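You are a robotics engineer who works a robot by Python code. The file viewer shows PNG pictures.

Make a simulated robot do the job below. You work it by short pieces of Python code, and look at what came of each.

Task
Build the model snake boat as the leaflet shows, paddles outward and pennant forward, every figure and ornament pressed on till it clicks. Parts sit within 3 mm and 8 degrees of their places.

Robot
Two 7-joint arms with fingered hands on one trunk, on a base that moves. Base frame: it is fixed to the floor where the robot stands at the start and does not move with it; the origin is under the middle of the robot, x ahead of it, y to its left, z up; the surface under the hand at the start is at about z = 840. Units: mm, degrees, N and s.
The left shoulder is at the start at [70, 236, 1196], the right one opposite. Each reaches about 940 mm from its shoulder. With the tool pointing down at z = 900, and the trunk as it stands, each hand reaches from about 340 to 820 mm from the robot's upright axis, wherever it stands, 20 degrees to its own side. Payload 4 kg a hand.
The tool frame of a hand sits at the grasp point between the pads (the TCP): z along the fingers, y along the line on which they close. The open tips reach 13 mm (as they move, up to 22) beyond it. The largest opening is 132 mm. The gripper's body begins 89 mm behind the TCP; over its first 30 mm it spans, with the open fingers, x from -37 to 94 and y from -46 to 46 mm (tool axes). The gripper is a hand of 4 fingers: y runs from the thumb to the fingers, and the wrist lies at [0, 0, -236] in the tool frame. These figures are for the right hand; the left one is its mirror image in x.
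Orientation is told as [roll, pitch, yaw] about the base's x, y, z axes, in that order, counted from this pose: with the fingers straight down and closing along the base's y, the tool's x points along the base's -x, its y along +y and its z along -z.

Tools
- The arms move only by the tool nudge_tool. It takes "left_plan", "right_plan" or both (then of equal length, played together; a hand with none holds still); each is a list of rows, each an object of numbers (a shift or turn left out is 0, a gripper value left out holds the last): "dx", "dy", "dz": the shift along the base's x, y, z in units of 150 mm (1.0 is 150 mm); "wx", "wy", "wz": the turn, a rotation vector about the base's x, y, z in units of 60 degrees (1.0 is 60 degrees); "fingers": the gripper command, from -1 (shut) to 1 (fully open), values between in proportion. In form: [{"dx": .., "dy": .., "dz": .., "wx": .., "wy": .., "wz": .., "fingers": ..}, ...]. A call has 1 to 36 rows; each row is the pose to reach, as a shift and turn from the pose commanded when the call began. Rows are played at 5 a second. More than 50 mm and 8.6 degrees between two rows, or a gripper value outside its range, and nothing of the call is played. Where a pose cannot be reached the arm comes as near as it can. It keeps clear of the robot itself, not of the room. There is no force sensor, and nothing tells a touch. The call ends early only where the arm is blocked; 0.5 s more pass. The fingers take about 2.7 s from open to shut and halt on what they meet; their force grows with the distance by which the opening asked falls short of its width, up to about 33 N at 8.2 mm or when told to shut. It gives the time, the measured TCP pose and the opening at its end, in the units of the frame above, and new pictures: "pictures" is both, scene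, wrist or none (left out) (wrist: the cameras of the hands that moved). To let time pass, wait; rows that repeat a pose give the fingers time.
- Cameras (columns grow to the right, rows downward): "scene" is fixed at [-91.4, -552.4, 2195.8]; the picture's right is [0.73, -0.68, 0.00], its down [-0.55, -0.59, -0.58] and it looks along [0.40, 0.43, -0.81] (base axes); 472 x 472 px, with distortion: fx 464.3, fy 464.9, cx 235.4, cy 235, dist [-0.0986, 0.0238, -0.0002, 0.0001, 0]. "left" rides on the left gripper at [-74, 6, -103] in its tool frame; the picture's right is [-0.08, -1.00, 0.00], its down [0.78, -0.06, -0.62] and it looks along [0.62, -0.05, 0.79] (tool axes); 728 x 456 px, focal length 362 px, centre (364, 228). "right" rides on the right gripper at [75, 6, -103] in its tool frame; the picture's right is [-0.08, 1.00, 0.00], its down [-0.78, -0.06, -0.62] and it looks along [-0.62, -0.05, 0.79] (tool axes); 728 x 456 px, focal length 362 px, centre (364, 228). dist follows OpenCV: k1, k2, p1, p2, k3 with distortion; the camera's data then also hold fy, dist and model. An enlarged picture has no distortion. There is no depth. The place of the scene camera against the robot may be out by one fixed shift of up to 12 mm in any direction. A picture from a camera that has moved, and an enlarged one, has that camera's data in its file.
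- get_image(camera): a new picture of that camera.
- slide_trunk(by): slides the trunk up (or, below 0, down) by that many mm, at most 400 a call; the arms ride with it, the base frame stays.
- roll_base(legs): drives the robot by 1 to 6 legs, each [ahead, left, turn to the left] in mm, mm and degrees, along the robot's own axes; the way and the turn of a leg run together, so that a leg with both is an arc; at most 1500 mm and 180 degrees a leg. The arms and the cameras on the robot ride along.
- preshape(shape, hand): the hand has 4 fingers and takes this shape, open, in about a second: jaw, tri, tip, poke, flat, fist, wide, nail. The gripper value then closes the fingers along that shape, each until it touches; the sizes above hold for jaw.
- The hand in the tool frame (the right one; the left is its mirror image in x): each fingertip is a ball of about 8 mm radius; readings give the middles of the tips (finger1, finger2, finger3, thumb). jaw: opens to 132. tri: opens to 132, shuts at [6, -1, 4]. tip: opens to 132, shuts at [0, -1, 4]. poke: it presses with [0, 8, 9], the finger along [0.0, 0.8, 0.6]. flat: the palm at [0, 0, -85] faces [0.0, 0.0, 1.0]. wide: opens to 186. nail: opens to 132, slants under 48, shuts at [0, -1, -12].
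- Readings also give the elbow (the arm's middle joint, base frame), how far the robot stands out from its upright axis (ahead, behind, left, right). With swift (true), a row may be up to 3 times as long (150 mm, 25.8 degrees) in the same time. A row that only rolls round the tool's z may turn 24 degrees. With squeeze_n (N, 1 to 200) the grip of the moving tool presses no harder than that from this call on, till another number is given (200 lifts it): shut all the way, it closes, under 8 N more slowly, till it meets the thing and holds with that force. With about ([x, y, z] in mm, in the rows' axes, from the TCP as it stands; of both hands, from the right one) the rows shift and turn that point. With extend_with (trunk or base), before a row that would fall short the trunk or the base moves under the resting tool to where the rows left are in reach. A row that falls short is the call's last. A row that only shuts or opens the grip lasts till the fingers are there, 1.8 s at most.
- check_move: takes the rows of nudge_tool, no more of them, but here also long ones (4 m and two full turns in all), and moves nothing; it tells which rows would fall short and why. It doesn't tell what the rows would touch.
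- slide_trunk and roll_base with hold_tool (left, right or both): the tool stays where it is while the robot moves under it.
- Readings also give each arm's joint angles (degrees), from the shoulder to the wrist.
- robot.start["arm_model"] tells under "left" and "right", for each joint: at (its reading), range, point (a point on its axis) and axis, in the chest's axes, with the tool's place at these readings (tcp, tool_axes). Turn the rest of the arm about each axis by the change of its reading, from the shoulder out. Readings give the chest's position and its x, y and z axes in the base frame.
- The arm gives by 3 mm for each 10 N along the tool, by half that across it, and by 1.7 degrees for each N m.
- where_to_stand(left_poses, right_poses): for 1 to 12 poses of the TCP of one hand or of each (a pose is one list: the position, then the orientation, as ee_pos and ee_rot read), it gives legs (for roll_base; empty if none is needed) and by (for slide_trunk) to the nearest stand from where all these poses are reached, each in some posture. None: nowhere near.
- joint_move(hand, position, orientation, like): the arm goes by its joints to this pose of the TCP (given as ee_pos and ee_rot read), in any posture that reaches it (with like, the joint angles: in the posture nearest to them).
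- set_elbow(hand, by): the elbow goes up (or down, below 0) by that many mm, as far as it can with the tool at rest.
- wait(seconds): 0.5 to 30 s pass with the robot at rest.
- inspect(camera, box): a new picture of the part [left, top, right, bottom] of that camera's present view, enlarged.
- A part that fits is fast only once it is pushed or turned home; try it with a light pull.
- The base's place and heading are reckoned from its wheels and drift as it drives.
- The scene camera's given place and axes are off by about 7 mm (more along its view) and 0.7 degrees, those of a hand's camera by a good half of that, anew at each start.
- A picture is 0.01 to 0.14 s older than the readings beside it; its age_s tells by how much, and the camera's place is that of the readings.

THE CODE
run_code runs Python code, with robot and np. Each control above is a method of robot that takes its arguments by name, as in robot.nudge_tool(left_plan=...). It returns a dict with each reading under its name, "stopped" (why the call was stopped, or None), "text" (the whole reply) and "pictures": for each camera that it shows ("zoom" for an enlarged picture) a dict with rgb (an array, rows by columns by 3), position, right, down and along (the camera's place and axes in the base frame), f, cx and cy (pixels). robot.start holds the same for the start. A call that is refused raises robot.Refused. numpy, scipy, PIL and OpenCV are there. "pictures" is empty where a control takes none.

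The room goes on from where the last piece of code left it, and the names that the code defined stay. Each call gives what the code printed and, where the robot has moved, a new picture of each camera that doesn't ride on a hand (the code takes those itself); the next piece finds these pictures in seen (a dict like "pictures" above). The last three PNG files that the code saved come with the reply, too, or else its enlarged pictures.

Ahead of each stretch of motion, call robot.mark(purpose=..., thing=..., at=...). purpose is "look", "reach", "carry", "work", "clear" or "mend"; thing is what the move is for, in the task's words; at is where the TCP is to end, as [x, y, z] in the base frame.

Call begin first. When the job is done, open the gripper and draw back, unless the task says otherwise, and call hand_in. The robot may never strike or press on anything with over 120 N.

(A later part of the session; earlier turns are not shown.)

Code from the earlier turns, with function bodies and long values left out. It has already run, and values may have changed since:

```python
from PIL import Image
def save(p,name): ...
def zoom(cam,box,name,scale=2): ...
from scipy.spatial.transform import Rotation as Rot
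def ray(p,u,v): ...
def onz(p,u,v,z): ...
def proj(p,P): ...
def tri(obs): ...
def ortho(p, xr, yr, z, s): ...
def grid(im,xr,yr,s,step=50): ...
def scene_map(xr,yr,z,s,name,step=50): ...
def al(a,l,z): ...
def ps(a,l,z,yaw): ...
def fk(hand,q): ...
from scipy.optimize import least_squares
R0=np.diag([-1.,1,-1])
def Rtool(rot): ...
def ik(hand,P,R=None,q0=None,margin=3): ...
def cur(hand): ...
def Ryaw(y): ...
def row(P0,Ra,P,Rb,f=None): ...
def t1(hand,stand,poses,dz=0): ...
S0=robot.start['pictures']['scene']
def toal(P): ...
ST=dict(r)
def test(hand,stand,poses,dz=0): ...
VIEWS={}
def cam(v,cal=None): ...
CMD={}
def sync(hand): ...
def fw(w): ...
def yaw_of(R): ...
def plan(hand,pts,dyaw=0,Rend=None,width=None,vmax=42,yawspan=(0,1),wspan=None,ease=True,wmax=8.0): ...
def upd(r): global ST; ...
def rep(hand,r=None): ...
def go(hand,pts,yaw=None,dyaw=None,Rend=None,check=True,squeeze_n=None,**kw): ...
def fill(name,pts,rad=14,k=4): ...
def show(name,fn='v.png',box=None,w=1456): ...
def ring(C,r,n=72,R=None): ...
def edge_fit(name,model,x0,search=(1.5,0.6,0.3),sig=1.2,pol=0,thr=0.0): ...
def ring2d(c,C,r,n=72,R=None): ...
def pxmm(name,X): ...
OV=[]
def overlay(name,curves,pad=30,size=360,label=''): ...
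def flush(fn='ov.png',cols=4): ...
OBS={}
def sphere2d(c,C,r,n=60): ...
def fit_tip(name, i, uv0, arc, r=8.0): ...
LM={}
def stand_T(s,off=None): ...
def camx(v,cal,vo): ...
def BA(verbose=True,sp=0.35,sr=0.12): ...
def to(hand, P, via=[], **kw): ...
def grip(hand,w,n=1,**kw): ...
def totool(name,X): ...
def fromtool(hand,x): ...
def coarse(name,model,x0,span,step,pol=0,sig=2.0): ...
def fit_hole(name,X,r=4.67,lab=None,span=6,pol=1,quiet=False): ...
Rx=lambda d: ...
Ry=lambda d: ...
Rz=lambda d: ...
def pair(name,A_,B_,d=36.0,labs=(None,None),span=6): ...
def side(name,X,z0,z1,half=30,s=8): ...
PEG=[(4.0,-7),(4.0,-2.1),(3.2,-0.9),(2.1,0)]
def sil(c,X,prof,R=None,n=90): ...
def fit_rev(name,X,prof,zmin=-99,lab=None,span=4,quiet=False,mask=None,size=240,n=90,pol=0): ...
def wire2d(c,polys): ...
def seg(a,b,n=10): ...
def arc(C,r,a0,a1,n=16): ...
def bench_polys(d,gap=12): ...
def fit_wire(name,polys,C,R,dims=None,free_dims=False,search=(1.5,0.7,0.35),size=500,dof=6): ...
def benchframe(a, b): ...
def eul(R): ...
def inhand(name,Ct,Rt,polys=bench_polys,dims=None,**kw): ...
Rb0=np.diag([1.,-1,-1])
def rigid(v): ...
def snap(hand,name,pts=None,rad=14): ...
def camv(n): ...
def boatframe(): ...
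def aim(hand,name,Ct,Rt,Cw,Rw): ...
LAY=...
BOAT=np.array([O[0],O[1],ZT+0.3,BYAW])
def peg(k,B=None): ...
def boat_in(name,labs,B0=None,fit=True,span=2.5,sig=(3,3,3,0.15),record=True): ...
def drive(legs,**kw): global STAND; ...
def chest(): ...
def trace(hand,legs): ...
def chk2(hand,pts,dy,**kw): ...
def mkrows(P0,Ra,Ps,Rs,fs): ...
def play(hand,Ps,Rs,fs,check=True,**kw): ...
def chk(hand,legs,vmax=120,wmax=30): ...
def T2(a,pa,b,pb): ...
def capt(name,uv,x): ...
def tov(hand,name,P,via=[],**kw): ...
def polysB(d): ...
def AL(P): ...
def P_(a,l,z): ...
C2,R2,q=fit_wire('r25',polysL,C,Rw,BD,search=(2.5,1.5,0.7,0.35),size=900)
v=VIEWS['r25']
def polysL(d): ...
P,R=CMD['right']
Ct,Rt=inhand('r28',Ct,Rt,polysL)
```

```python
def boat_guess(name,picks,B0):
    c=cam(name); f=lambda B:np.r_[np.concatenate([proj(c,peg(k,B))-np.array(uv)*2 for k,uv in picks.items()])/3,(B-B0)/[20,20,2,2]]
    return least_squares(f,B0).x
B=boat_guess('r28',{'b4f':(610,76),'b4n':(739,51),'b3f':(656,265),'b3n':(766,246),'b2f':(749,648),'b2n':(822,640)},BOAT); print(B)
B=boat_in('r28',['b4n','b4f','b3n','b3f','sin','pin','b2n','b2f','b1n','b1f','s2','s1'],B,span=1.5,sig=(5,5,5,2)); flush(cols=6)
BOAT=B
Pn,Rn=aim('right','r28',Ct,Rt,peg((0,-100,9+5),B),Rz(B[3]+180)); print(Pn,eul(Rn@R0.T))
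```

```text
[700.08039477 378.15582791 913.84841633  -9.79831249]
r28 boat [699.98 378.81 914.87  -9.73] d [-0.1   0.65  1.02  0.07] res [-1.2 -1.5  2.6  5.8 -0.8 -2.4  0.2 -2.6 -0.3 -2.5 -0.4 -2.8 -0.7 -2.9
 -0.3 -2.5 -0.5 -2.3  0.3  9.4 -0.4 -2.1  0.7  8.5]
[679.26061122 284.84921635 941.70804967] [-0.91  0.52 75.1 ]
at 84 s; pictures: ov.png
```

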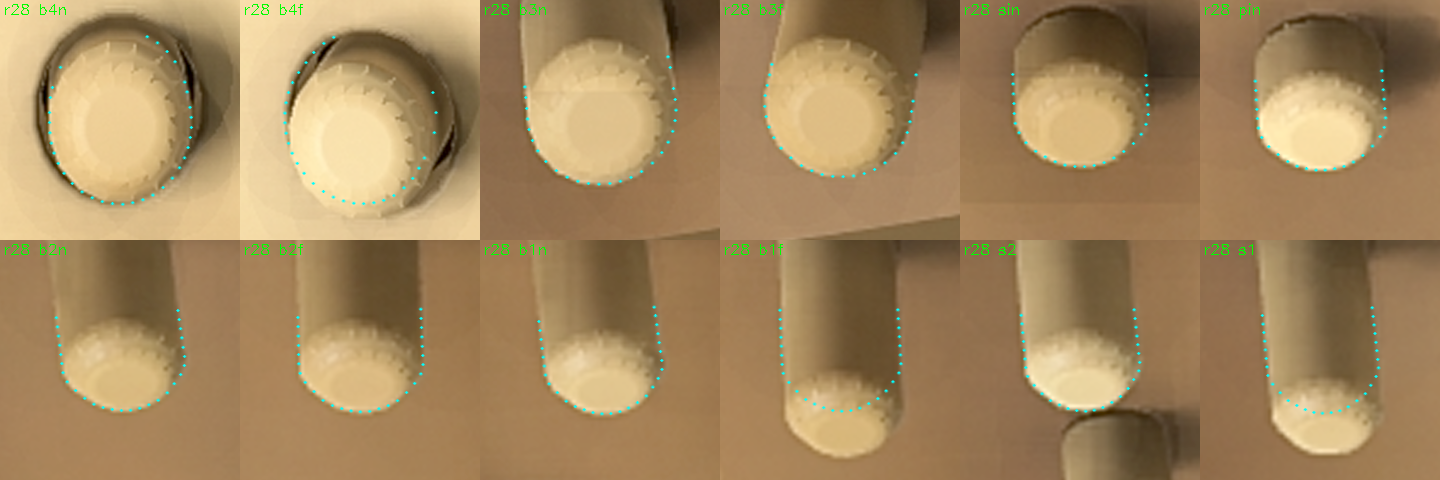

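```python
def boat_in(name,labs,B0=None,span=2.5,sig=(3,3,3,0.15),record=True):
    B0=BOAT if B0 is None else B0; c=cam(name); ob={}; n0=len(OV)
    for k in labs: ob[k]=proj(c,fit_rev(name,peg(k,B0),PEG,zmin=-6.5,span=span,quiet=True))
    def solve(ls):
        f=lambda B:np.r_[np.concatenate([proj(c,peg(k,B))-ob[k] for k in ls])/1.0,(B-B0)/sig]
        s=least_squares(f,B0); return least_squares(f,s.x,loss='cauchy',f_scale=1.5)
    s=solve(labs); del OV[n0:]
    for k in labs:
        X=peg(k,s.x); e=np.linalg.norm(proj(c,X)-ob[k])
        X0=X if e>2.5 else onz(c,*ob[k],X[2])
        ob[k]=proj(c,fit_rev(name,X0,PEG,zmin=-6.5,lab=k,span=0,quiet=True))
    s=solve(labs); r_={k:np.linalg.norm(proj(c,peg(k,s.x))-ob[k]) for k in labs}
    for k in labs:
        if r_[k]>2.5 or not record: OBS.pop((name,k),None)
    print(name,'boat',s.x.round(2),'d',(s.x-B0).round(2),{k:round(float(e),1) for k,e in r_.items()}); return s.x
B=boat_in('r28',['b4n','b3n','b3f','sin','pin','b2n','b2f','b1n','b1f','s2','s1'],B,span=1.0,sig=(5,5,5,2)); OV.clear(); OBS.pop(('r28','b4f'),None); BOAT=B
Pn,Rn=aim('right','r28',Ct,Rt,peg((0,-100,9+5),B),Rz(B[3]+180))
go('right',[Pn+[0,0,22],Pn],Rend=Rn,vmax=22)
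snap('right','r29',[peg(k) for k in ['b4n','b4f','sin','pin','b2n','b2f','pur']]+[fromtool('right',[0,s,12]) for s in(-25,25)],rad=12); show('r29')
```

```text
r28 boat [699.92 378.89 915.54  -9.73] d [-0.06  0.08  0.67 -0.01] {'b4n': 0.5, 'b3n': 0.3, 'b3f': 0.6, 'sin': 0.2, 'pin': 0.3, 'b2n': 0.4, 'b2f': 0.1, 'b1n': 0.3, 'b1f': 0.2, 's2': 0.3, 's1': 0.6}
right t 86.6 pos [679.5 284.1 942. ] rot [-0.8, 0.5, 75.1] w 49.3 meas-cmd [ 0.3 -0.8 -0.4] q [125.5, 39.7, -129.3, 108.8, -67.4, 19.3, -19.8]
at 87 s; pictures: scene, v.png
```

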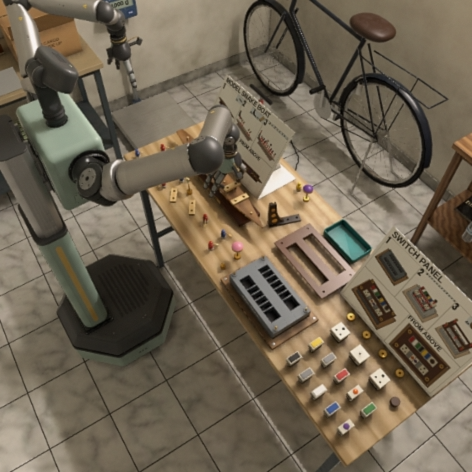

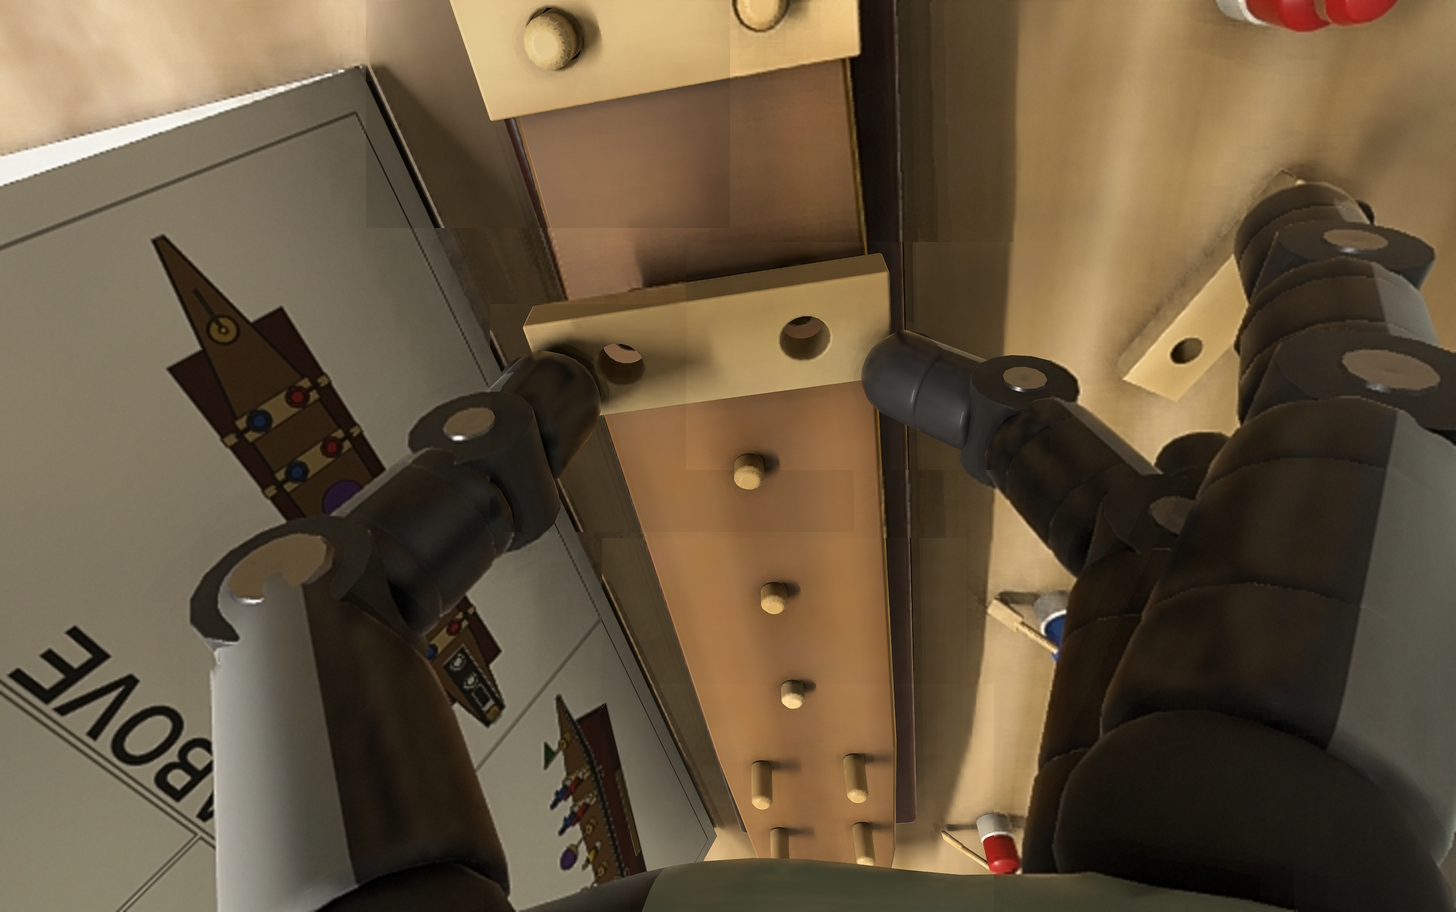

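```python
B=boat_in('r29',['pur','sin','pin','b2n','b2f','b4f'],span=1.5); Ct,Rt=inhand('r29',Ct,Rt,polysL); OV.clear()
v=VIEWS['r29']; Cw=v['P']+v['R']@Ct; e=Cw-peg((0,-100,0),B); print('bench - pegs',e.round(2))
assert np.abs(e[:2]).max()<2.5
Pn,Rn=aim('right','r29',Ct,Rt,peg((0,-100,9+2),B),Rz(B[3]+180))
go('right',[Pn,Pn+[0,0,-18.6]],Rend=Rn,vmax=4.5,yawspan=(0,0.2))
snap('right','r30',[fromtool('right',[0,s,12]) for s in(-25,25)],rad=12); show('r30',box=[150,60,600,300],w=1200)
```

```text
r29 boat [701.2  379.59 915.44  -9.73] d [ 1.28  0.7  -0.1   0.01] {'pur': 0.9, 'sin': 0.7, 'pin': 0.2, 'b2n': 0.7, 'b2f': 1.0, 'b4f': 0.4}
r29 in hand [ 3.28 -5.64 11.7 ] world [683.52 279.4  929.44] [  0.48   0.53 169.83] q 0.32
bench - pegs [-0.78 -1.63 13.99]
right t 88.4 pos [678.5 285.6 919.5] rot [-0.3, 0.2, 75.7] w 49.1 meas-cmd [-1.5 -0.8 -1.4] q [120.3, 40.7, -126.1, 107.7, -68.7, 16.3, -21.2]
at 88 s; pictures: scene, v.png
```

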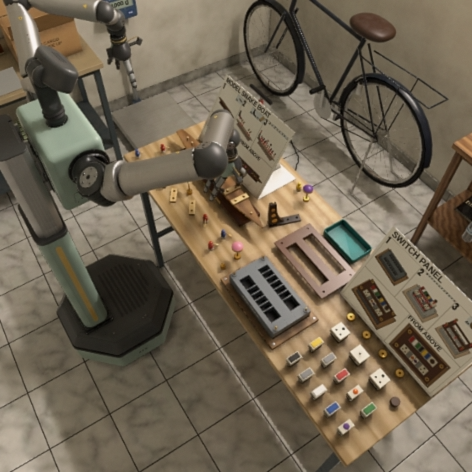

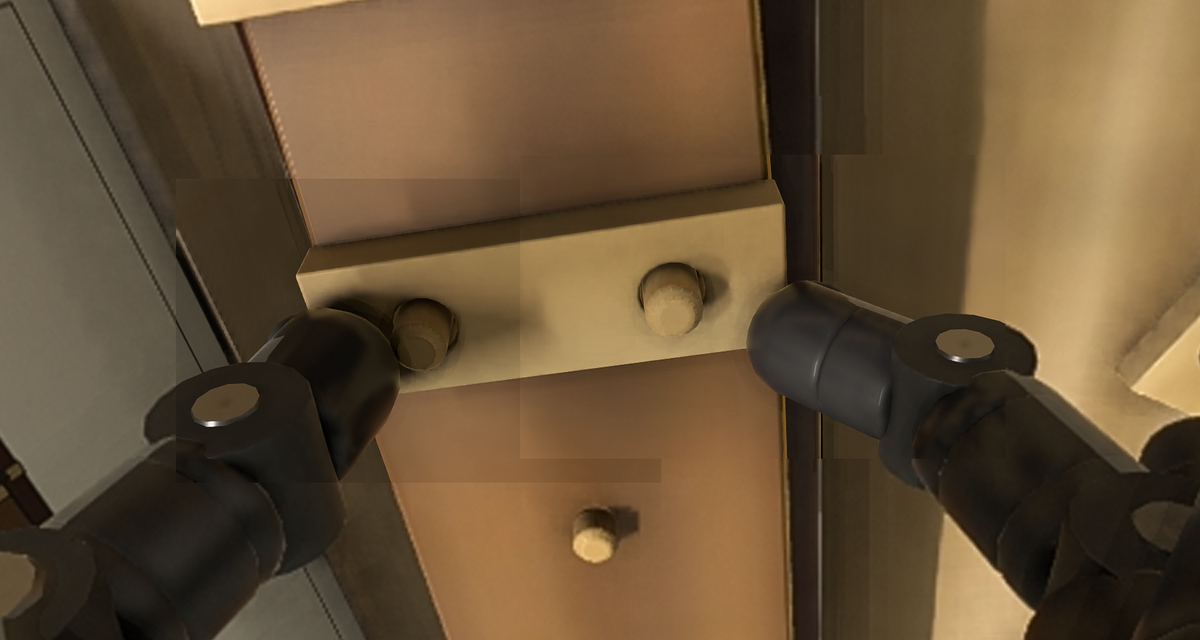

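```python
c=cam('r28'); x,y=pair('r28',onz(c,1115*2,211*2,849.5),onz(c,1057*2,290*2,849.5)); OV.clear(); bC=[x,y]; print(x,y)
h=onz(c,1150*2,394*2,849.5); print(h); e=(y-x)/36; bDc=h+18*e; print(bDc)
robot.mark(purpose='clear',thing='fourth bench',at=[678,285,960])
grip('right',62,n=1,squeeze_n=200)
P,R=CMD['right']
s=chk('right',[([P+[0,0,40],[600,380,1000],[bDc[0],bDc[1],960]],-28),([[bDc[0],bDc[1],836]],0)]); print(s)
robot.mark(purpose='reach',thing='bench',at=[bDc[0],bDc[1],836])
if 'every row' in s:
    go('right',[P+[0,0,40],[600,380,985],[bDc[0],bDc[1],960]],yaw=48,yawspan=(0.2,1))
    r=robot.preshape(shape='nail',hand='right'); upd(r)
    snap('right','r31','top'); show('r31')
```

```text
[535.77882476 340.5123032  850.42922976] [560.0727814  367.07926899 850.42922976]
[522.21903905 436.77554992 849.5       ]
[534.36601737 450.05903281 849.5       ]
right t 89.4 pos [678.7 285.4 919.7] rot [-0.3, 0.2, 75.7] w 61.1 meas-cmd [-1.3 -1.  -1.2] q [120.3, 40.7, -126.2, 107.7, -68.7, 16.3, -21.3]  
   tips [[22.8, 102.0, -10.5], [0.1, 38.9, 4.8], [-22.6, 102.4, -12.4], [0.3, -39.9, 3.3]]
5 every row is in reach
right t 92.0 pos [533.3 449.1 958.3] rot [-0.1, 0.3, 48.0] w 61.7 meas-cmd [-1.1 -1.  -1.7] q [125.8, 29.0, -111.0, 138.2, -65.3, 18.7, 51.0]
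at 93 s; pictures: scene, v.png
```

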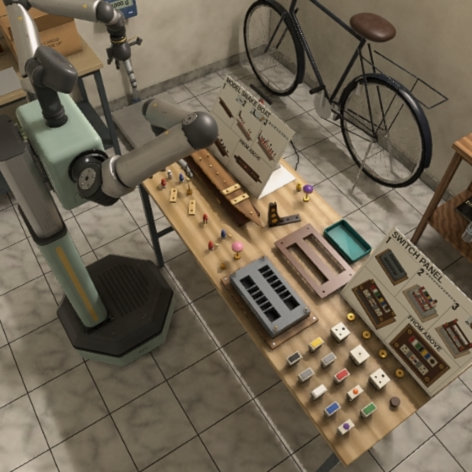

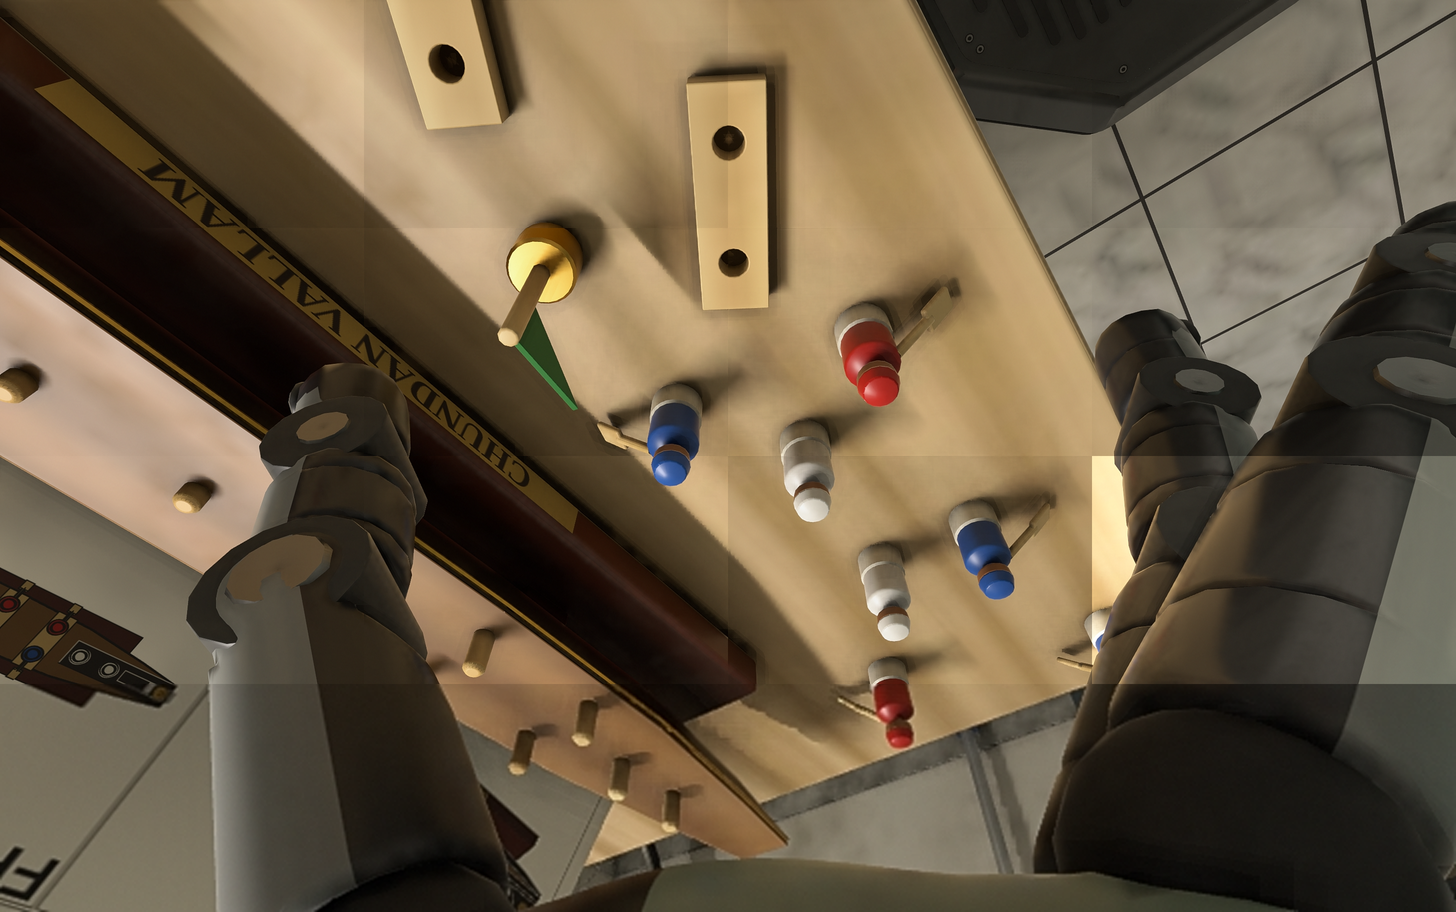

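```python
c=cam('r31'); x,y=pair('r31',onz(c,728*2,143*2,849.5),onz(c,733*2,262*2,849.5)); OV.clear(); bD=[x,y]; print(x,y)
heads={}
for n,pa,pb in [('blueA',(1000,554),(670,470)),('whiteA',(1052,602),(813,508)),('whiteB',(1024,688),(894,629)),('redB',(957,757),(900,738))]:
    heads[n],e=T2('r28',pa,'r31',pb); print(n,heads[n],e)
pen0=onz(c,542*2,270*2,x[2]+2); red0=onz(c,879*2,390*2,881); print(pen0,red0,onz(c,940*2,290*2,844))
C,Rw=benchframe(x,y)
for n,P in [('pen',pen0),('red',red0),('blade',onz(c,940*2,290*2,844)),('blade2',onz(c,925*2,318*2,852))]: print(n,(Rw.T@(P-C)).round(1))
Image.fromarray(np.hstack([side('r31',heads[n],825,900,half=14,s=12) for n in heads])).save('v.png')
Image.fromarray(np.hstack([side('r31',pen0,815,910,half=40,s=9),side('r1',LM['singer'],815,910,half=20,s=9),side('r14',LM['singer'],815,910,half=20,s=9)])).save('v2.png')
```

```text
[524.02655292 436.96925291 849.84255447] [548.99199177 462.90623159 849.84255447]
blueA [606.3 488.1 879.8] 0.8
whiteA [584.4 534.6 880.1] 1.3
whiteB [605.8 605.9 881.4] 0.6
redB [654.7 672.2 880.2] 0.6
[591.65523888 420.11141194 851.84255447] [538.38778587 514.1673179  881.        ] [510.20691486 521.04946732 844.        ]
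pen [-16.8  60.4   2. ]
red [-47.6 -43.2  31.2]
blade [-33.  -68.3  -5.8]
blade2 [-38.9 -62.3   2.2]
at 93 s; pictures: v.png, v2.png
```

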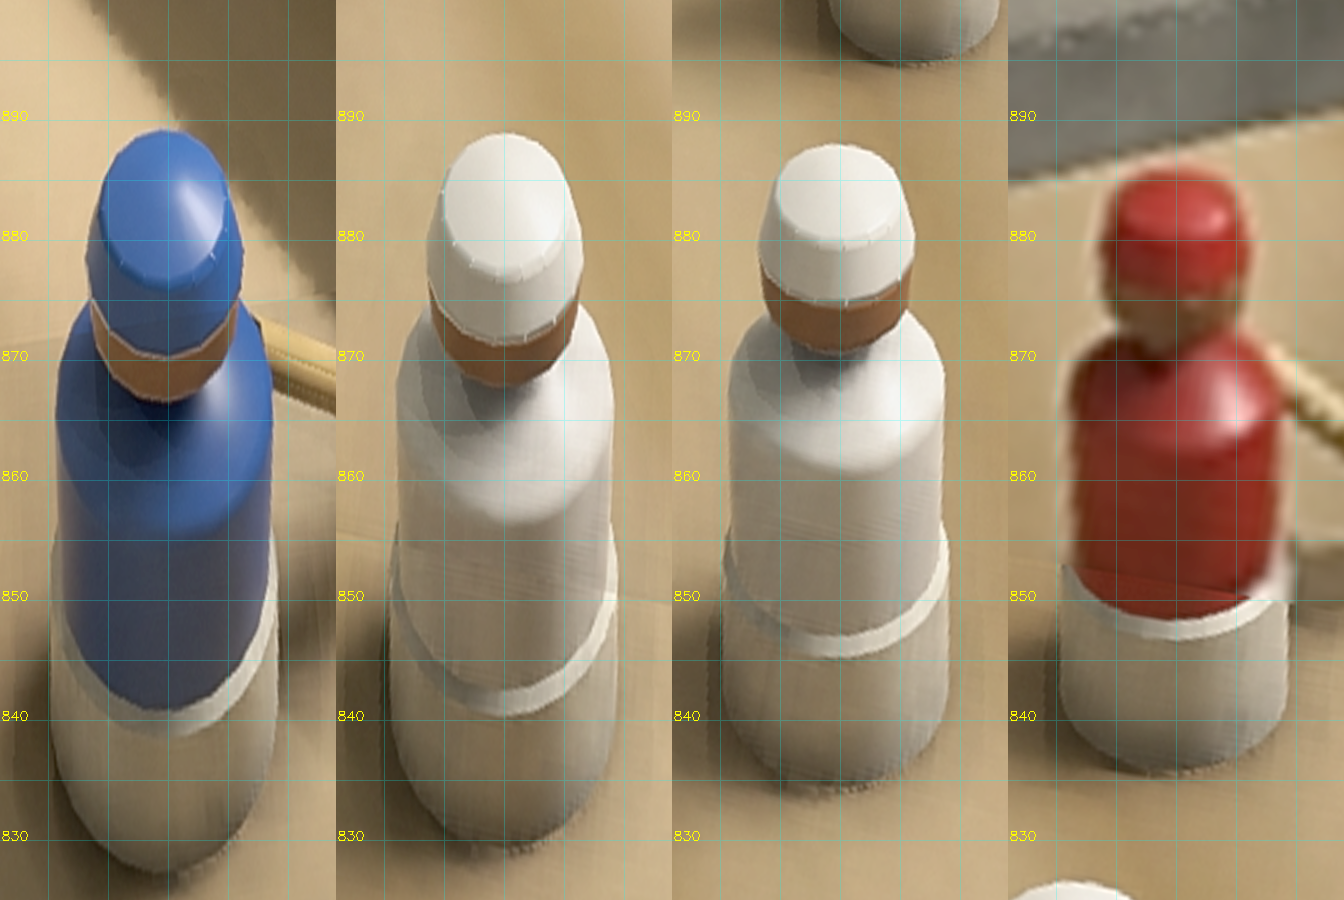

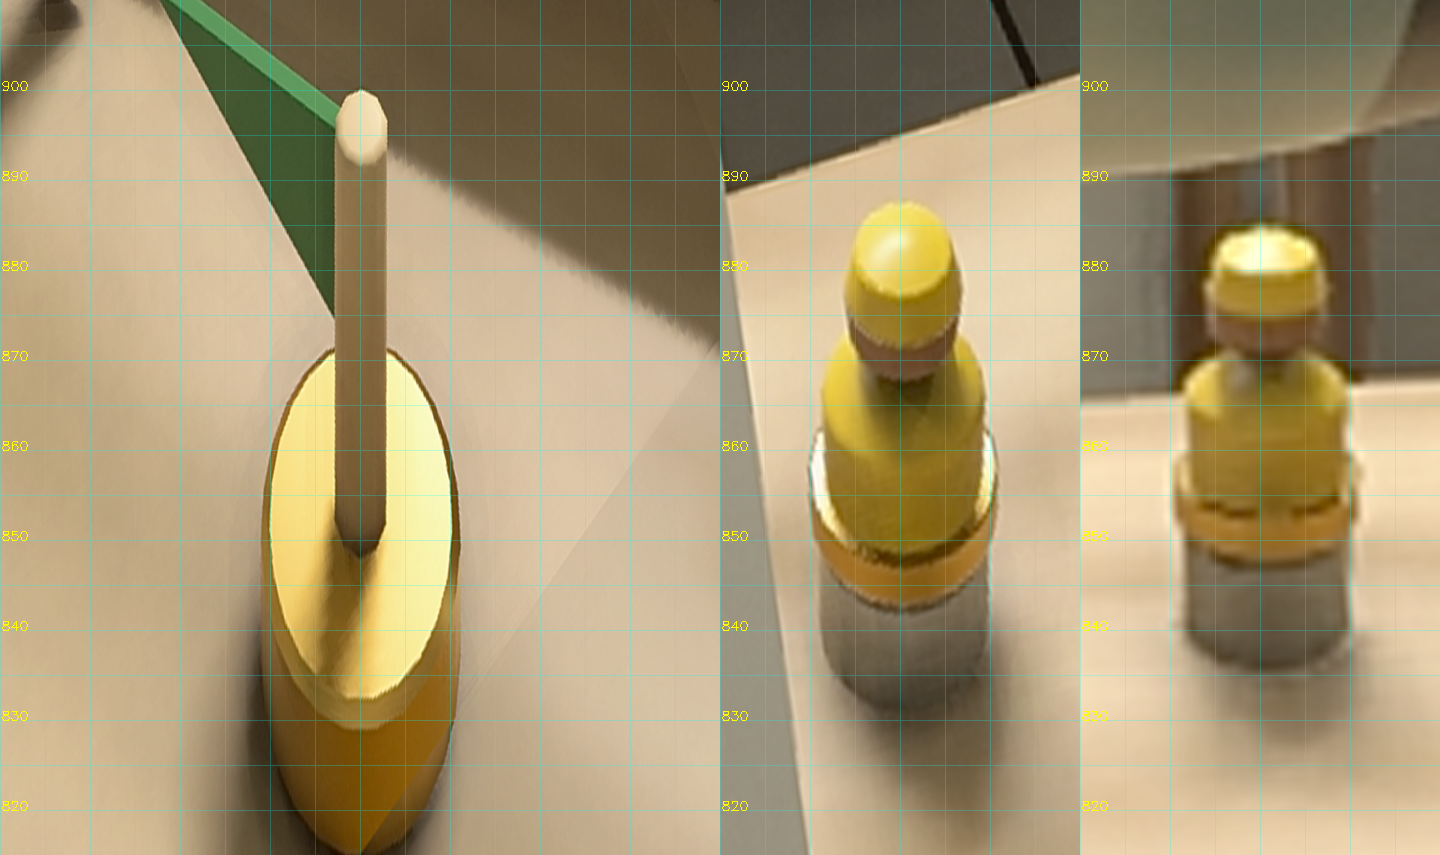

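```python
def descend(hand,name,P,Rn,width,zsafe,nclose,vfast=22,vslow=6,zslow=18):
    """from the present hover to TCP P (frame of view name); stay above zsafe for nclose rows while the fingers narrow"""
    v=VIEWS[name]; off=v['cmd'][0]-v['P']; Pn=np.array(P,float)+off; P0,Ra=CMD[hand]
    w=Rot.from_matrix(Rn@Ra.T).as_rotvec(); n1=max(nclose,int(np.ceil(np.degrees(np.linalg.norm(w))/7.5)),int(np.ceil(np.linalg.norm(np.r_[Pn[:2],zsafe]-P0)/vfast)),1)
    zs=min(zsafe,P0[2]); Ps=[];Rs=[]
    for i in range(1,n1+1):
        t=i/n1; Ps.append(np.r_[P0[:2]+(Pn[:2]-P0[:2])*t,P0[2]+(zs-P0[2])*t]); Rs.append(Rot.from_rotvec(w*t).as_matrix()@Ra)
    z=zs
    while z>Pn[2]+1e-6:
        d=z-Pn[2]; z=max(Pn[2],z-(min(vfast,max(d-zslow,vslow)) if d>zslow else min(vslow,max(d*0.6,2)))); Ps.append(np.r_[Pn[:2],z]); Rs.append(Rn)
    return play(hand,Ps,Rs,[None if width is None else fw(width)]*len(Ps))
def nail_pick(name,hs,dx,tag):
    C,Rw=benchframe(*hs); Rn=Rw@Rb0   # tool x toward first hole
    v=VIEWS[name]; Rn=Rn@v['R'].T@v['cmd'][1]
    descend('right',name,C+Rn@[dx,1.3,13.2],Rn,32,925,9 if ST['right_width']>60 else 1)
    grip('right',0,n=5,squeeze_n=5)
    Ct=np.array([-dx,-2.0,-13.8]); snap('right',tag,[fromtool('right',Ct+[s,0,0]) for s in(20,-20)],rad=12); show(tag,box=[150,60,600,320],w=1100)
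    x,y=pair(tag,*[fromtool('right',Ct+[s,0,0]) for s in(18,-18)]); OV.clear(); C,Rw=benchframe(x,y); v=VIEWS[tag]
    return inhand(tag,v['R'].T@(C-v['P']),v['R'].T@Rw)
Ct,Rt=nail_pick('r31',bD,4,'r32'); OV.clear()
```

```text
right t 96.8 pos [531.4 447.3 835.5] rot [-0.2, -0.2, 46.1] w 31.6 meas-cmd [-2.1 -1.1 -2.7] q [109.5, 24.3, -121.6, 134.3, -61.2, -3.1, 49.8]  
right t 98.3 pos [531.1 447.6 835.9] rot [-0.1, -0.3, 46.1] w 18.8 meas-cmd [-2.4 -0.8 -2.3] q [109.5, 24.5, -121.6, 134.4, -61.1, -3.0, 49.6]  
   tips [[23.1, 90.4, -2.5], [0.2, 16.1, -13.0], [-22.8, 98.7, -9.0], [-0.3, -19.8, -13.1]]
r32 in hand [ -4.37  -1.86 -13.68] world [535.33 449.78 850.15] [  -0.81   -0.75 -133.99] q 0.45
at 98 s; pictures: scene, v.png
```

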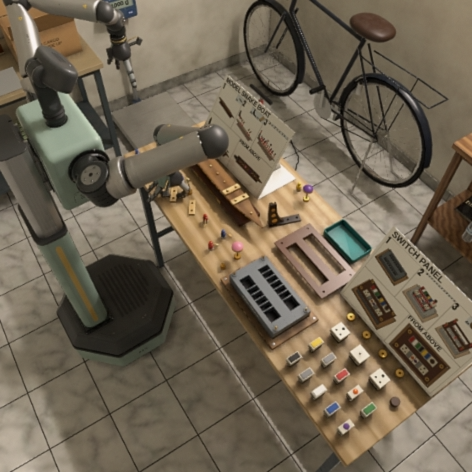

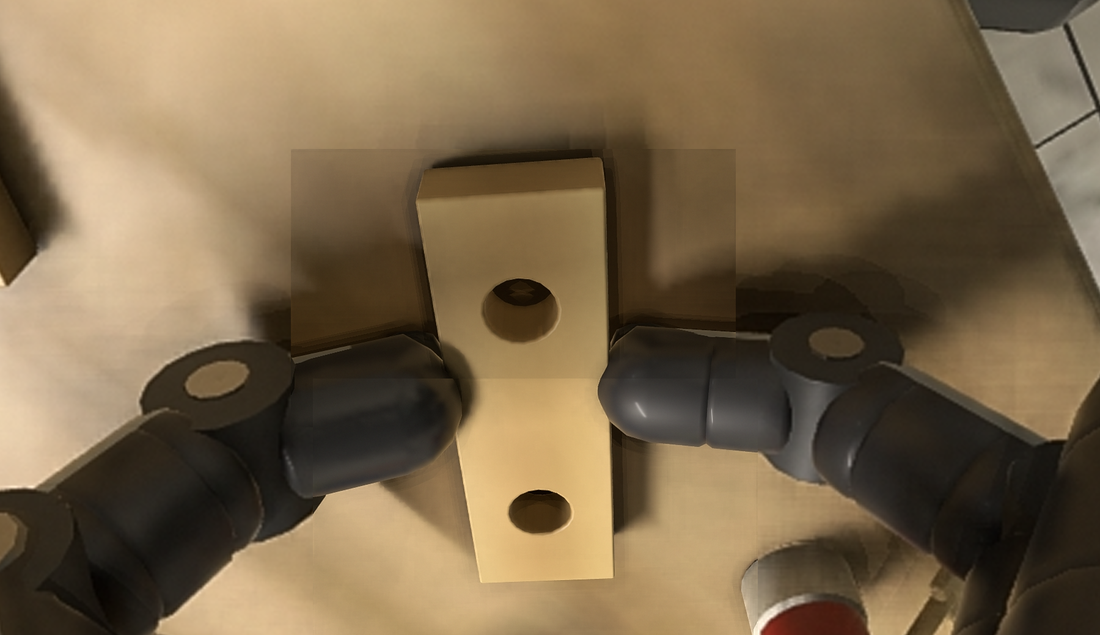

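```python
def path(hand,segs,fs=None,**kw):
    """chain several plan() pieces into one call. segs: list of dict(pts,dyaw,Rend,...)"""
    keep=CMD[hand]; PP=[];RR=[];FF=[]
    for s in segs:
        s=dict(s); pts=s.pop('pts')
        if 'Rend' in s and 'dyaw' not in s: s['dyaw']=(yaw_of(s['Rend'])-yaw_of(CMD[hand][1])+180)%360-180
        rows,Ps,Rs=plan(hand,pts,**s); PP+=list(Ps);RR+=Rs;FF+=[x.get('fingers') for x in rows]; CMD[hand]=(Ps[-1],Rs[-1])
    CMD[hand]=keep
    return play(hand,PP,RR,FF,**kw)
def carry_bench(name,slot,tag,labs):
    global Ct,Rt
    Pn,Rn=aim('right',name,Ct,Rt,peg((0,slot,9+6)),Rz(BOAT[3]+180)); Pn[2]-=1.0; P=CMD['right'][0]
    robot.mark(purpose='carry',thing='bench',at=[float(q) for q in Pn-[0,0,15]])
    path('right',[dict(pts=[P+[0,0,24]],vmax=8.1,ease=False),dict(pts=[P+[0,0,85],np.r_[(P[:2]+Pn[:2])/2,960],Pn+[0,0,28],Pn],Rend=Rn,yawspan=(0.2,0.85),vmax=32)])
    snap('right',tag,[peg(k) for k in labs]+[fromtool('right',Ct+[s,0,0]) for s in(20,-20)],rad=10); show(tag)
    Ct,Rt=inhand(tag,Ct,Rt); OV.clear()
carry_bench('r32',155,'r33',['b2n','b2f','s2','s1','pin'])
```

```text
right t 103.1 pos [725.2 532.3 915.4] rot [-1.1, -1.0, -9.7] w 18.8 meas-cmd [ 0.4 -2.1 -2.1] q [112.1, 5.7, -114.3, 91.1, -68.6, 20.3, 85.7]  
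r33 in hand [ -4.44  -1.53 -13.29] world [727.4  531.48 929.02] [-3.0000e-02 -1.2000e-01  1.7028e+02] q 0.54
at 103 s; pictures: scene, v.png
```

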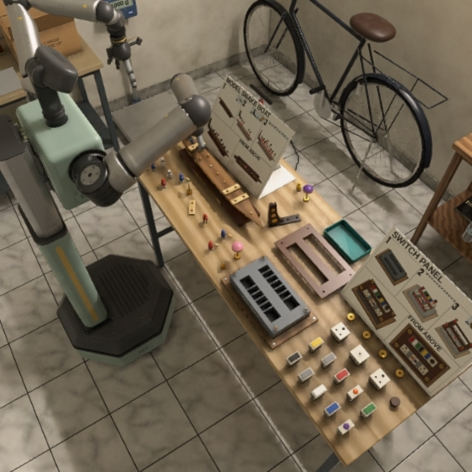

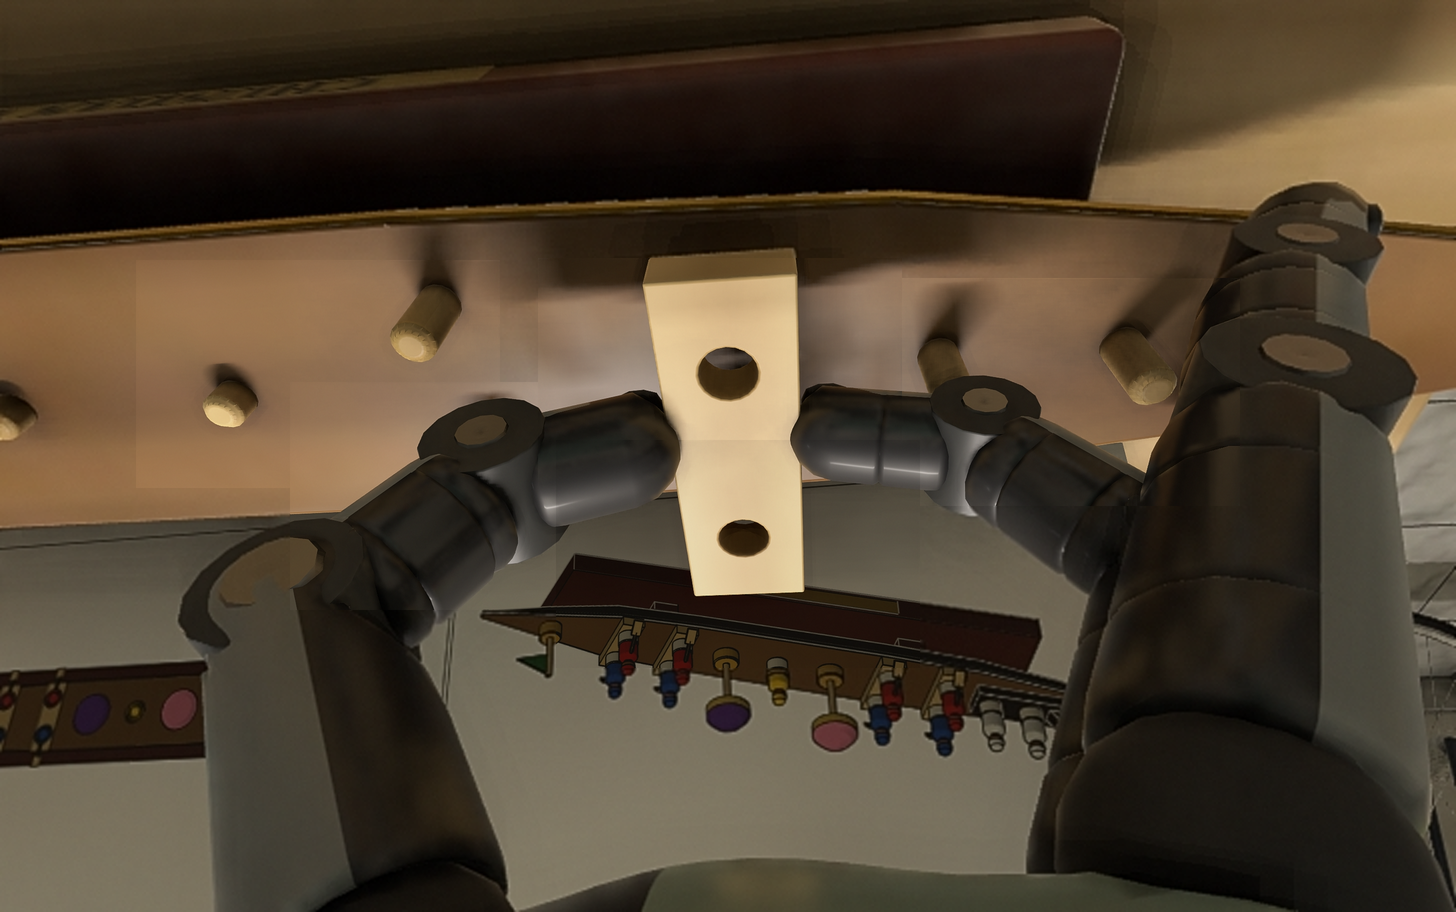

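```python
def put_bench(name,slot,labs,tag,depth=8.0,roll=4.5):
    global BOAT
    B=boat_in(name,labs,span=2.5); OV.clear()
    v=VIEWS[name]; e=v['P']+v['R']@Ct-peg((0,slot,0),B); print('bench - pegs',e.round(2)); assert np.abs(e[:2]).max()<3
    Pn,Rn=aim('right',name,Ct,Rt,peg((0,slot,9),B),Rz(B[3]+180)); piv=Ct+[0,0,4.5]
    Ps=[];Rs=[]
    for d in [-3,-1,1,3,5,depth-1.5,depth]:
        R2=Rn@Rx(-roll*np.clip((d-1)/(depth-1),0,1)); Ps.append(Pn+Rn@piv-R2@piv-[0,0,d]); Rs.append(R2)
    play('right',Ps,Rs,[None]*len(Ps))
    snap('right',tag+'a'); print(inhand(tag+'a',Ct,Rt)[0]); OV.clear()
    robot.mark(purpose='clear',thing='bench',at=[float(q) for q in Ps[-1]+[0,0,50]])
    grip('right',29,n=1,squeeze_n=200)
    snap('right',tag,[peg((0,slot,-8))],rad=30); show(tag,box=[150,60,600,320],w=1100)
put_bench('r33',155,['b2n','pin','s1'],'r34')
```

```text
r33 boat [700.32 378.45 916.01  -9.78] d [ 0.4  -0.44  0.47 -0.05] {'b2n': 0.5, 'pin': 0.5, 's1': 0.2}
bench - pegs [ 0.74  0.29 13.01]
right t 105.0 pos [724.2 533.5 903.1] rot [3.3, -1.0, -9.8] w 18.8 meas-cmd [-0.  -1.3 -2.5] q [110.9, 9.5, -114.5, 94.2, -64.1, 18.1, 86.3]  
r34a in hand [ -4.15  -1.45 -13.79] world [727.16 530.34 916.94] [ -4.17  -0.52 170.24] q 0.43
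[ -4.15439561  -1.44757862 -13.79145285]
right t 106.5 pos [723.8 533.3 903.3] rot [3.4, -1.2, -9.8] w 29.1 meas-cmd [-0.4 -1.5 -2.3] q [110.9, 9.6, -114.5, 94.2, -64.1, 18.1, 86.3]  
   tips [[22.8, 97.3, -8.5], [0.4, 22.3, -11.8], [-23.0, 96.3, -5.5], [-0.1, -24.9, -13.2]]
at 106 s; pictures: scene, v.png
```

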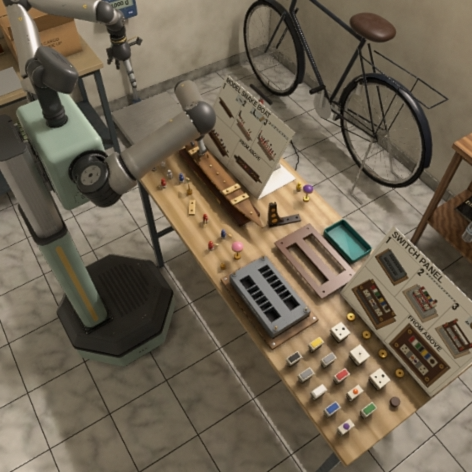

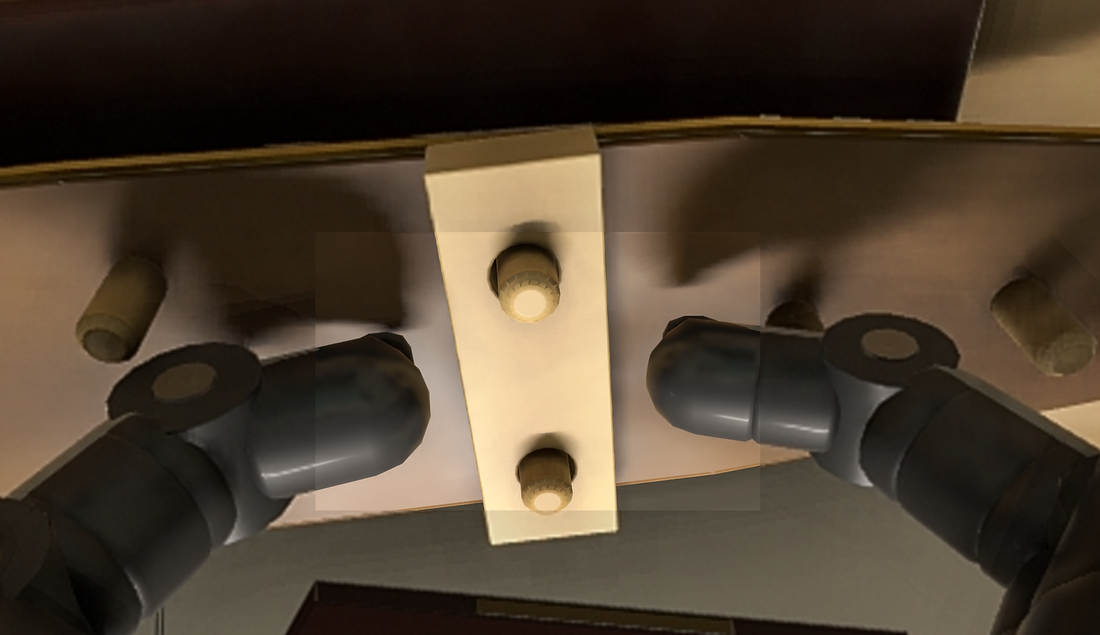

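```python
bc=(bC[0]+bC[1])/2; P,R=CMD['right']
robot.mark(purpose='reach',thing='bench',at=[bc[0],bc[1],836])
go('right',[P+[0,0,35],[640,445,965],[bc[0],bc[1],905]],yaw=47.6,yawspan=(0.15,0.85),width=32,wspan=0.15)
snap('right','r35',bC,rad=14); show('r35',w=1100)
x,y=pair('r35',*bC); OV.clear(); bC=[x,y]; print(x,y)
```

```text
right t 109.6 pos [546.1 352.9 903. ] rot [0.1, 0.0, 47.9] w 31.2 meas-cmd [-1.8 -0.9 -2. ] q [123.6, 43.0, -126.0, 137.0, -64.8, 8.1, 31.8]  
[537.198949   341.39639134 850.19338154] [561.29082202 368.14674937 850.19338154]
at 110 s; pictures: scene, v.png
```

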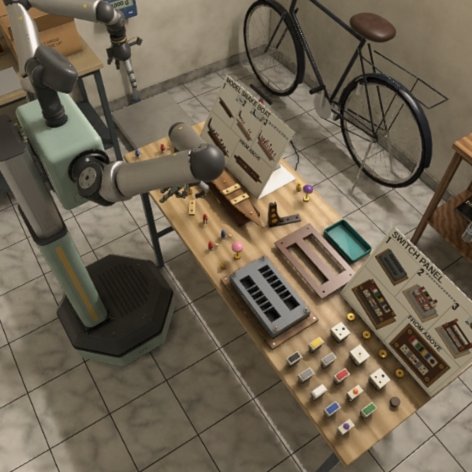

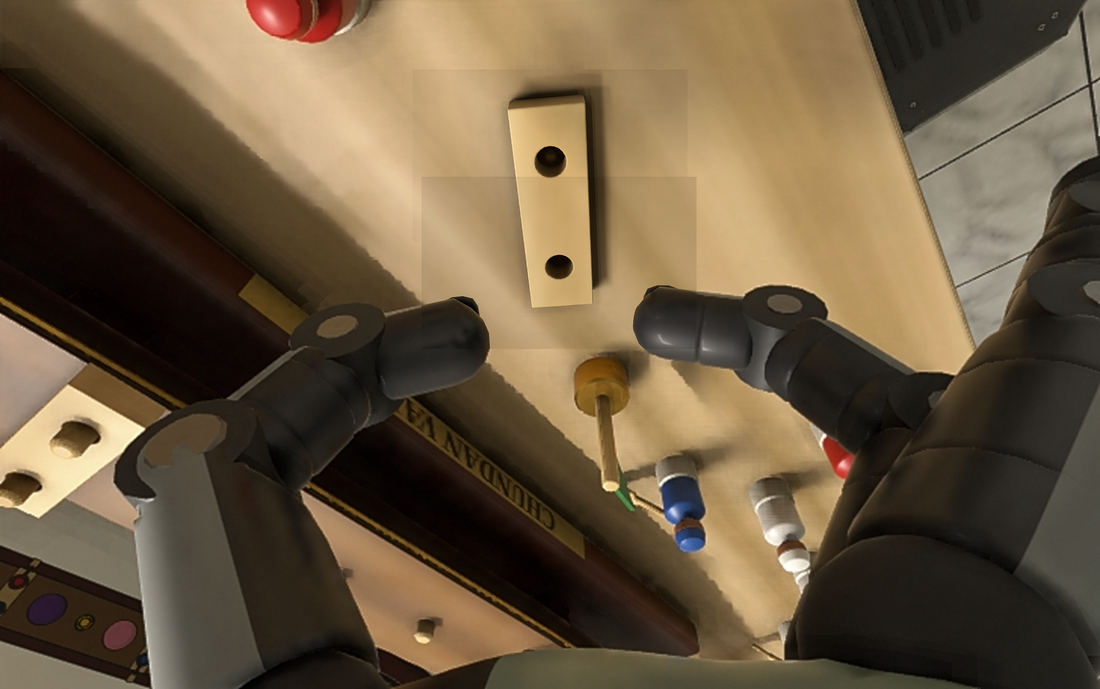

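```python
Ct,Rt=nail_pick('r35',bC,0,'r36'); OV.clear()
assert 17<ST['right_width']<21 and Ct[2]<-12.8
carry_bench('r36',100,'r37',['b1n','pin','sin','s2'])
```

```text
right t 111.5 pos [548.1 353.8 838.6] rot [0.2, 0.0, 47.9] w 31.2 meas-cmd [-1.9 -2.4 -0.2] q [109.2, 43.3, -123.0, 133.0, -66.3, -2.7, 28.8]  
right t 113.4 pos [545.8 356.3 839.3] rot [0.8, -0.1, 47.9] w 17.8 meas-cmd [-4.2  0.1  0.5] q [109.4, 43.6, -122.9, 132.8, -66.1, -1.8, 28.2]  
   tips [[23.0, 95.2, -5.8], [-0.5, 15.2, -11.4], [-22.6, 95.0, -6.6], [0.3, -20.0, -13.1]]
r36 in hand [ -0.55  -1.73 -13.03] world [548.19 354.61 852.1 ] [  -1.57   -0.39 -132.01] q 0.39
right t 117.3 pos [719.1 478.1 914.1] rot [-1.9, -0.4, -10.0] w 17.7 meas-cmd [-1.2 -1.7 -2.1] q [114.7, 12.0, -118.3, 96.0, -66.8, 20.8, 83.5]  
r37 in hand [ -0.66  -1.79 -12.93] world [718.4  477.05 927.34] [5.6000e-01 1.0000e-02 1.7011e+02] q 0.46
at 117 s; pictures: scene, v.png
```

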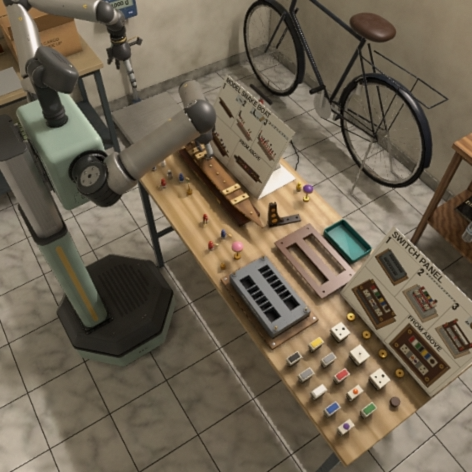

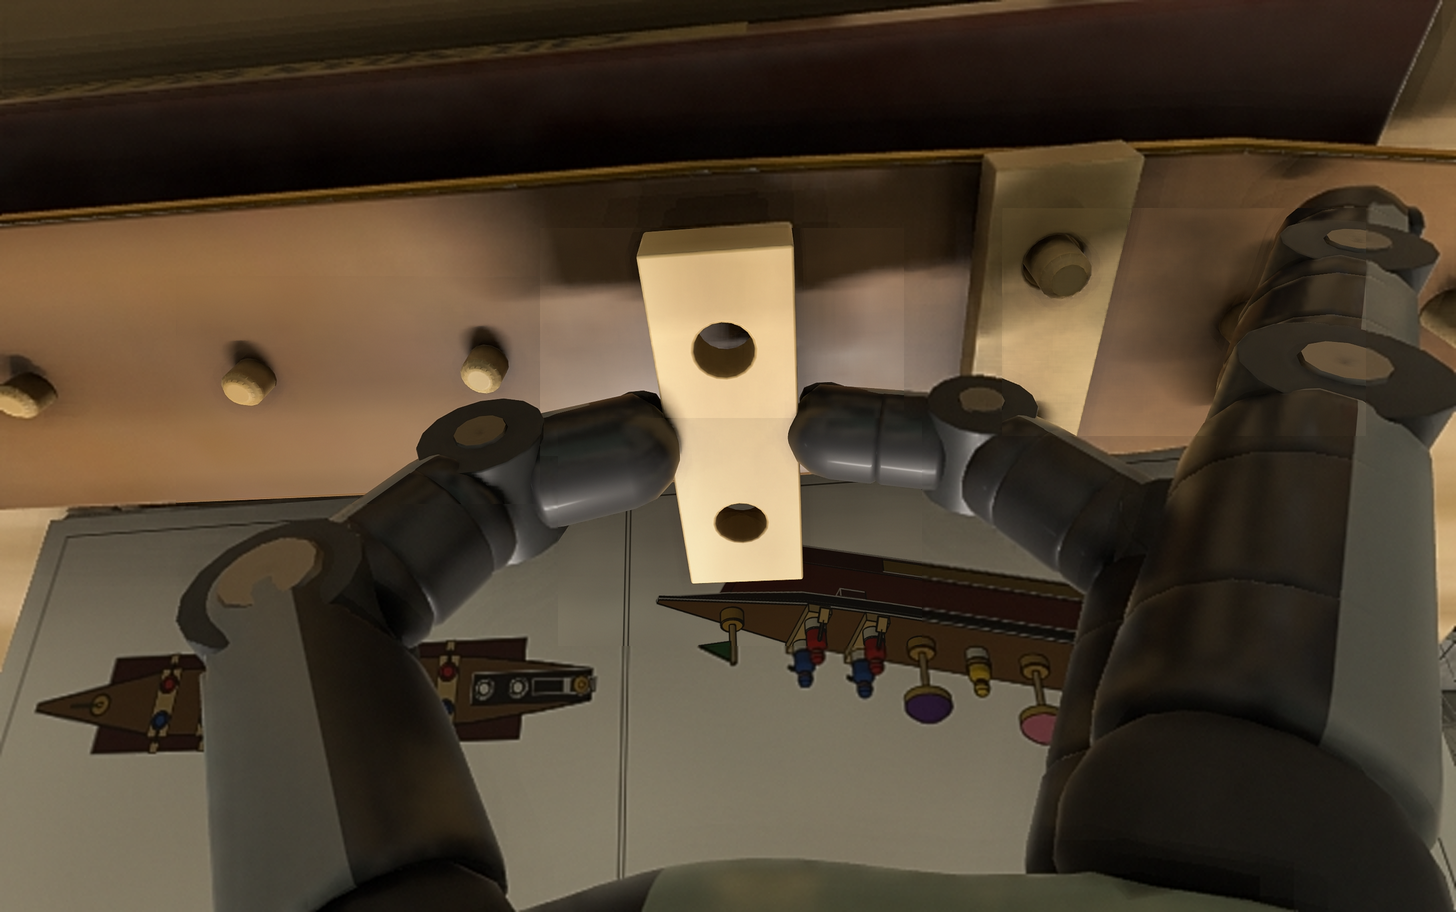

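```python
put_bench('r37',100,['b1n','pin','sin'],'r38',depth=8.5,roll=4.5)
Zs=zoom('scene',[255,180,315,240],'z1.png',1.6)
```

```text
r37 boat [699.64 378.42 914.57  -9.84] d [-0.28 -0.47 -0.97 -0.1 ] {'b1n': 0.3, 'pin': 0.9, 'sin': 0.6}
bench - pegs [ 1.67  0.1  12.77]
right t 119.1 pos [717.5 478.3 902.5] rot [2.9, -0.6, -9.9] w 17.7 meas-cmd [-1.2 -2.1 -1.6] q [112.6, 16.7, -117.5, 98.9, -63.0, 17.9, 83.3]  
r38a in hand [ -0.41  -1.82 -13.37] world [716.94 476.18 916.07] [-4.8700e+00 -9.0000e-02  1.7024e+02] q 0.41
[ -0.41018704  -1.81992576 -13.37265745]
right t 120.8 pos [717.5 478.5 902.6] rot [2.9, -0.6, -9.9] w 29.4 meas-cmd [-1.2 -1.9 -1.5] q [112.6, 16.7, -117.5, 98.9, -63.0, 17.9, 83.2]  
   tips [[23.2, 98.0, -7.7], [0.3, 23.3, -10.2], [-22.2, 102.4, -12.1], [-0.1, -25.0, -13.1]]
z1.png 7.82 times; it has an f, cx and cy of its own (472, 472, 3) {'position': array([ -91.4, -552.4, 2195.8]), 'right': array([ 0.7328, -0.6805,  0.    ]), 'down': array([-0.5519, -0.5944, -0.5849]), 'along': array([ 0.398 ,  0.4286, -0.8111]), 'f': 3630.8, 'cx': -153.3, 'cy': 432.1, 'age_s': 0.075}
at 121 s; pictures: scene, v.png, z1.png
```

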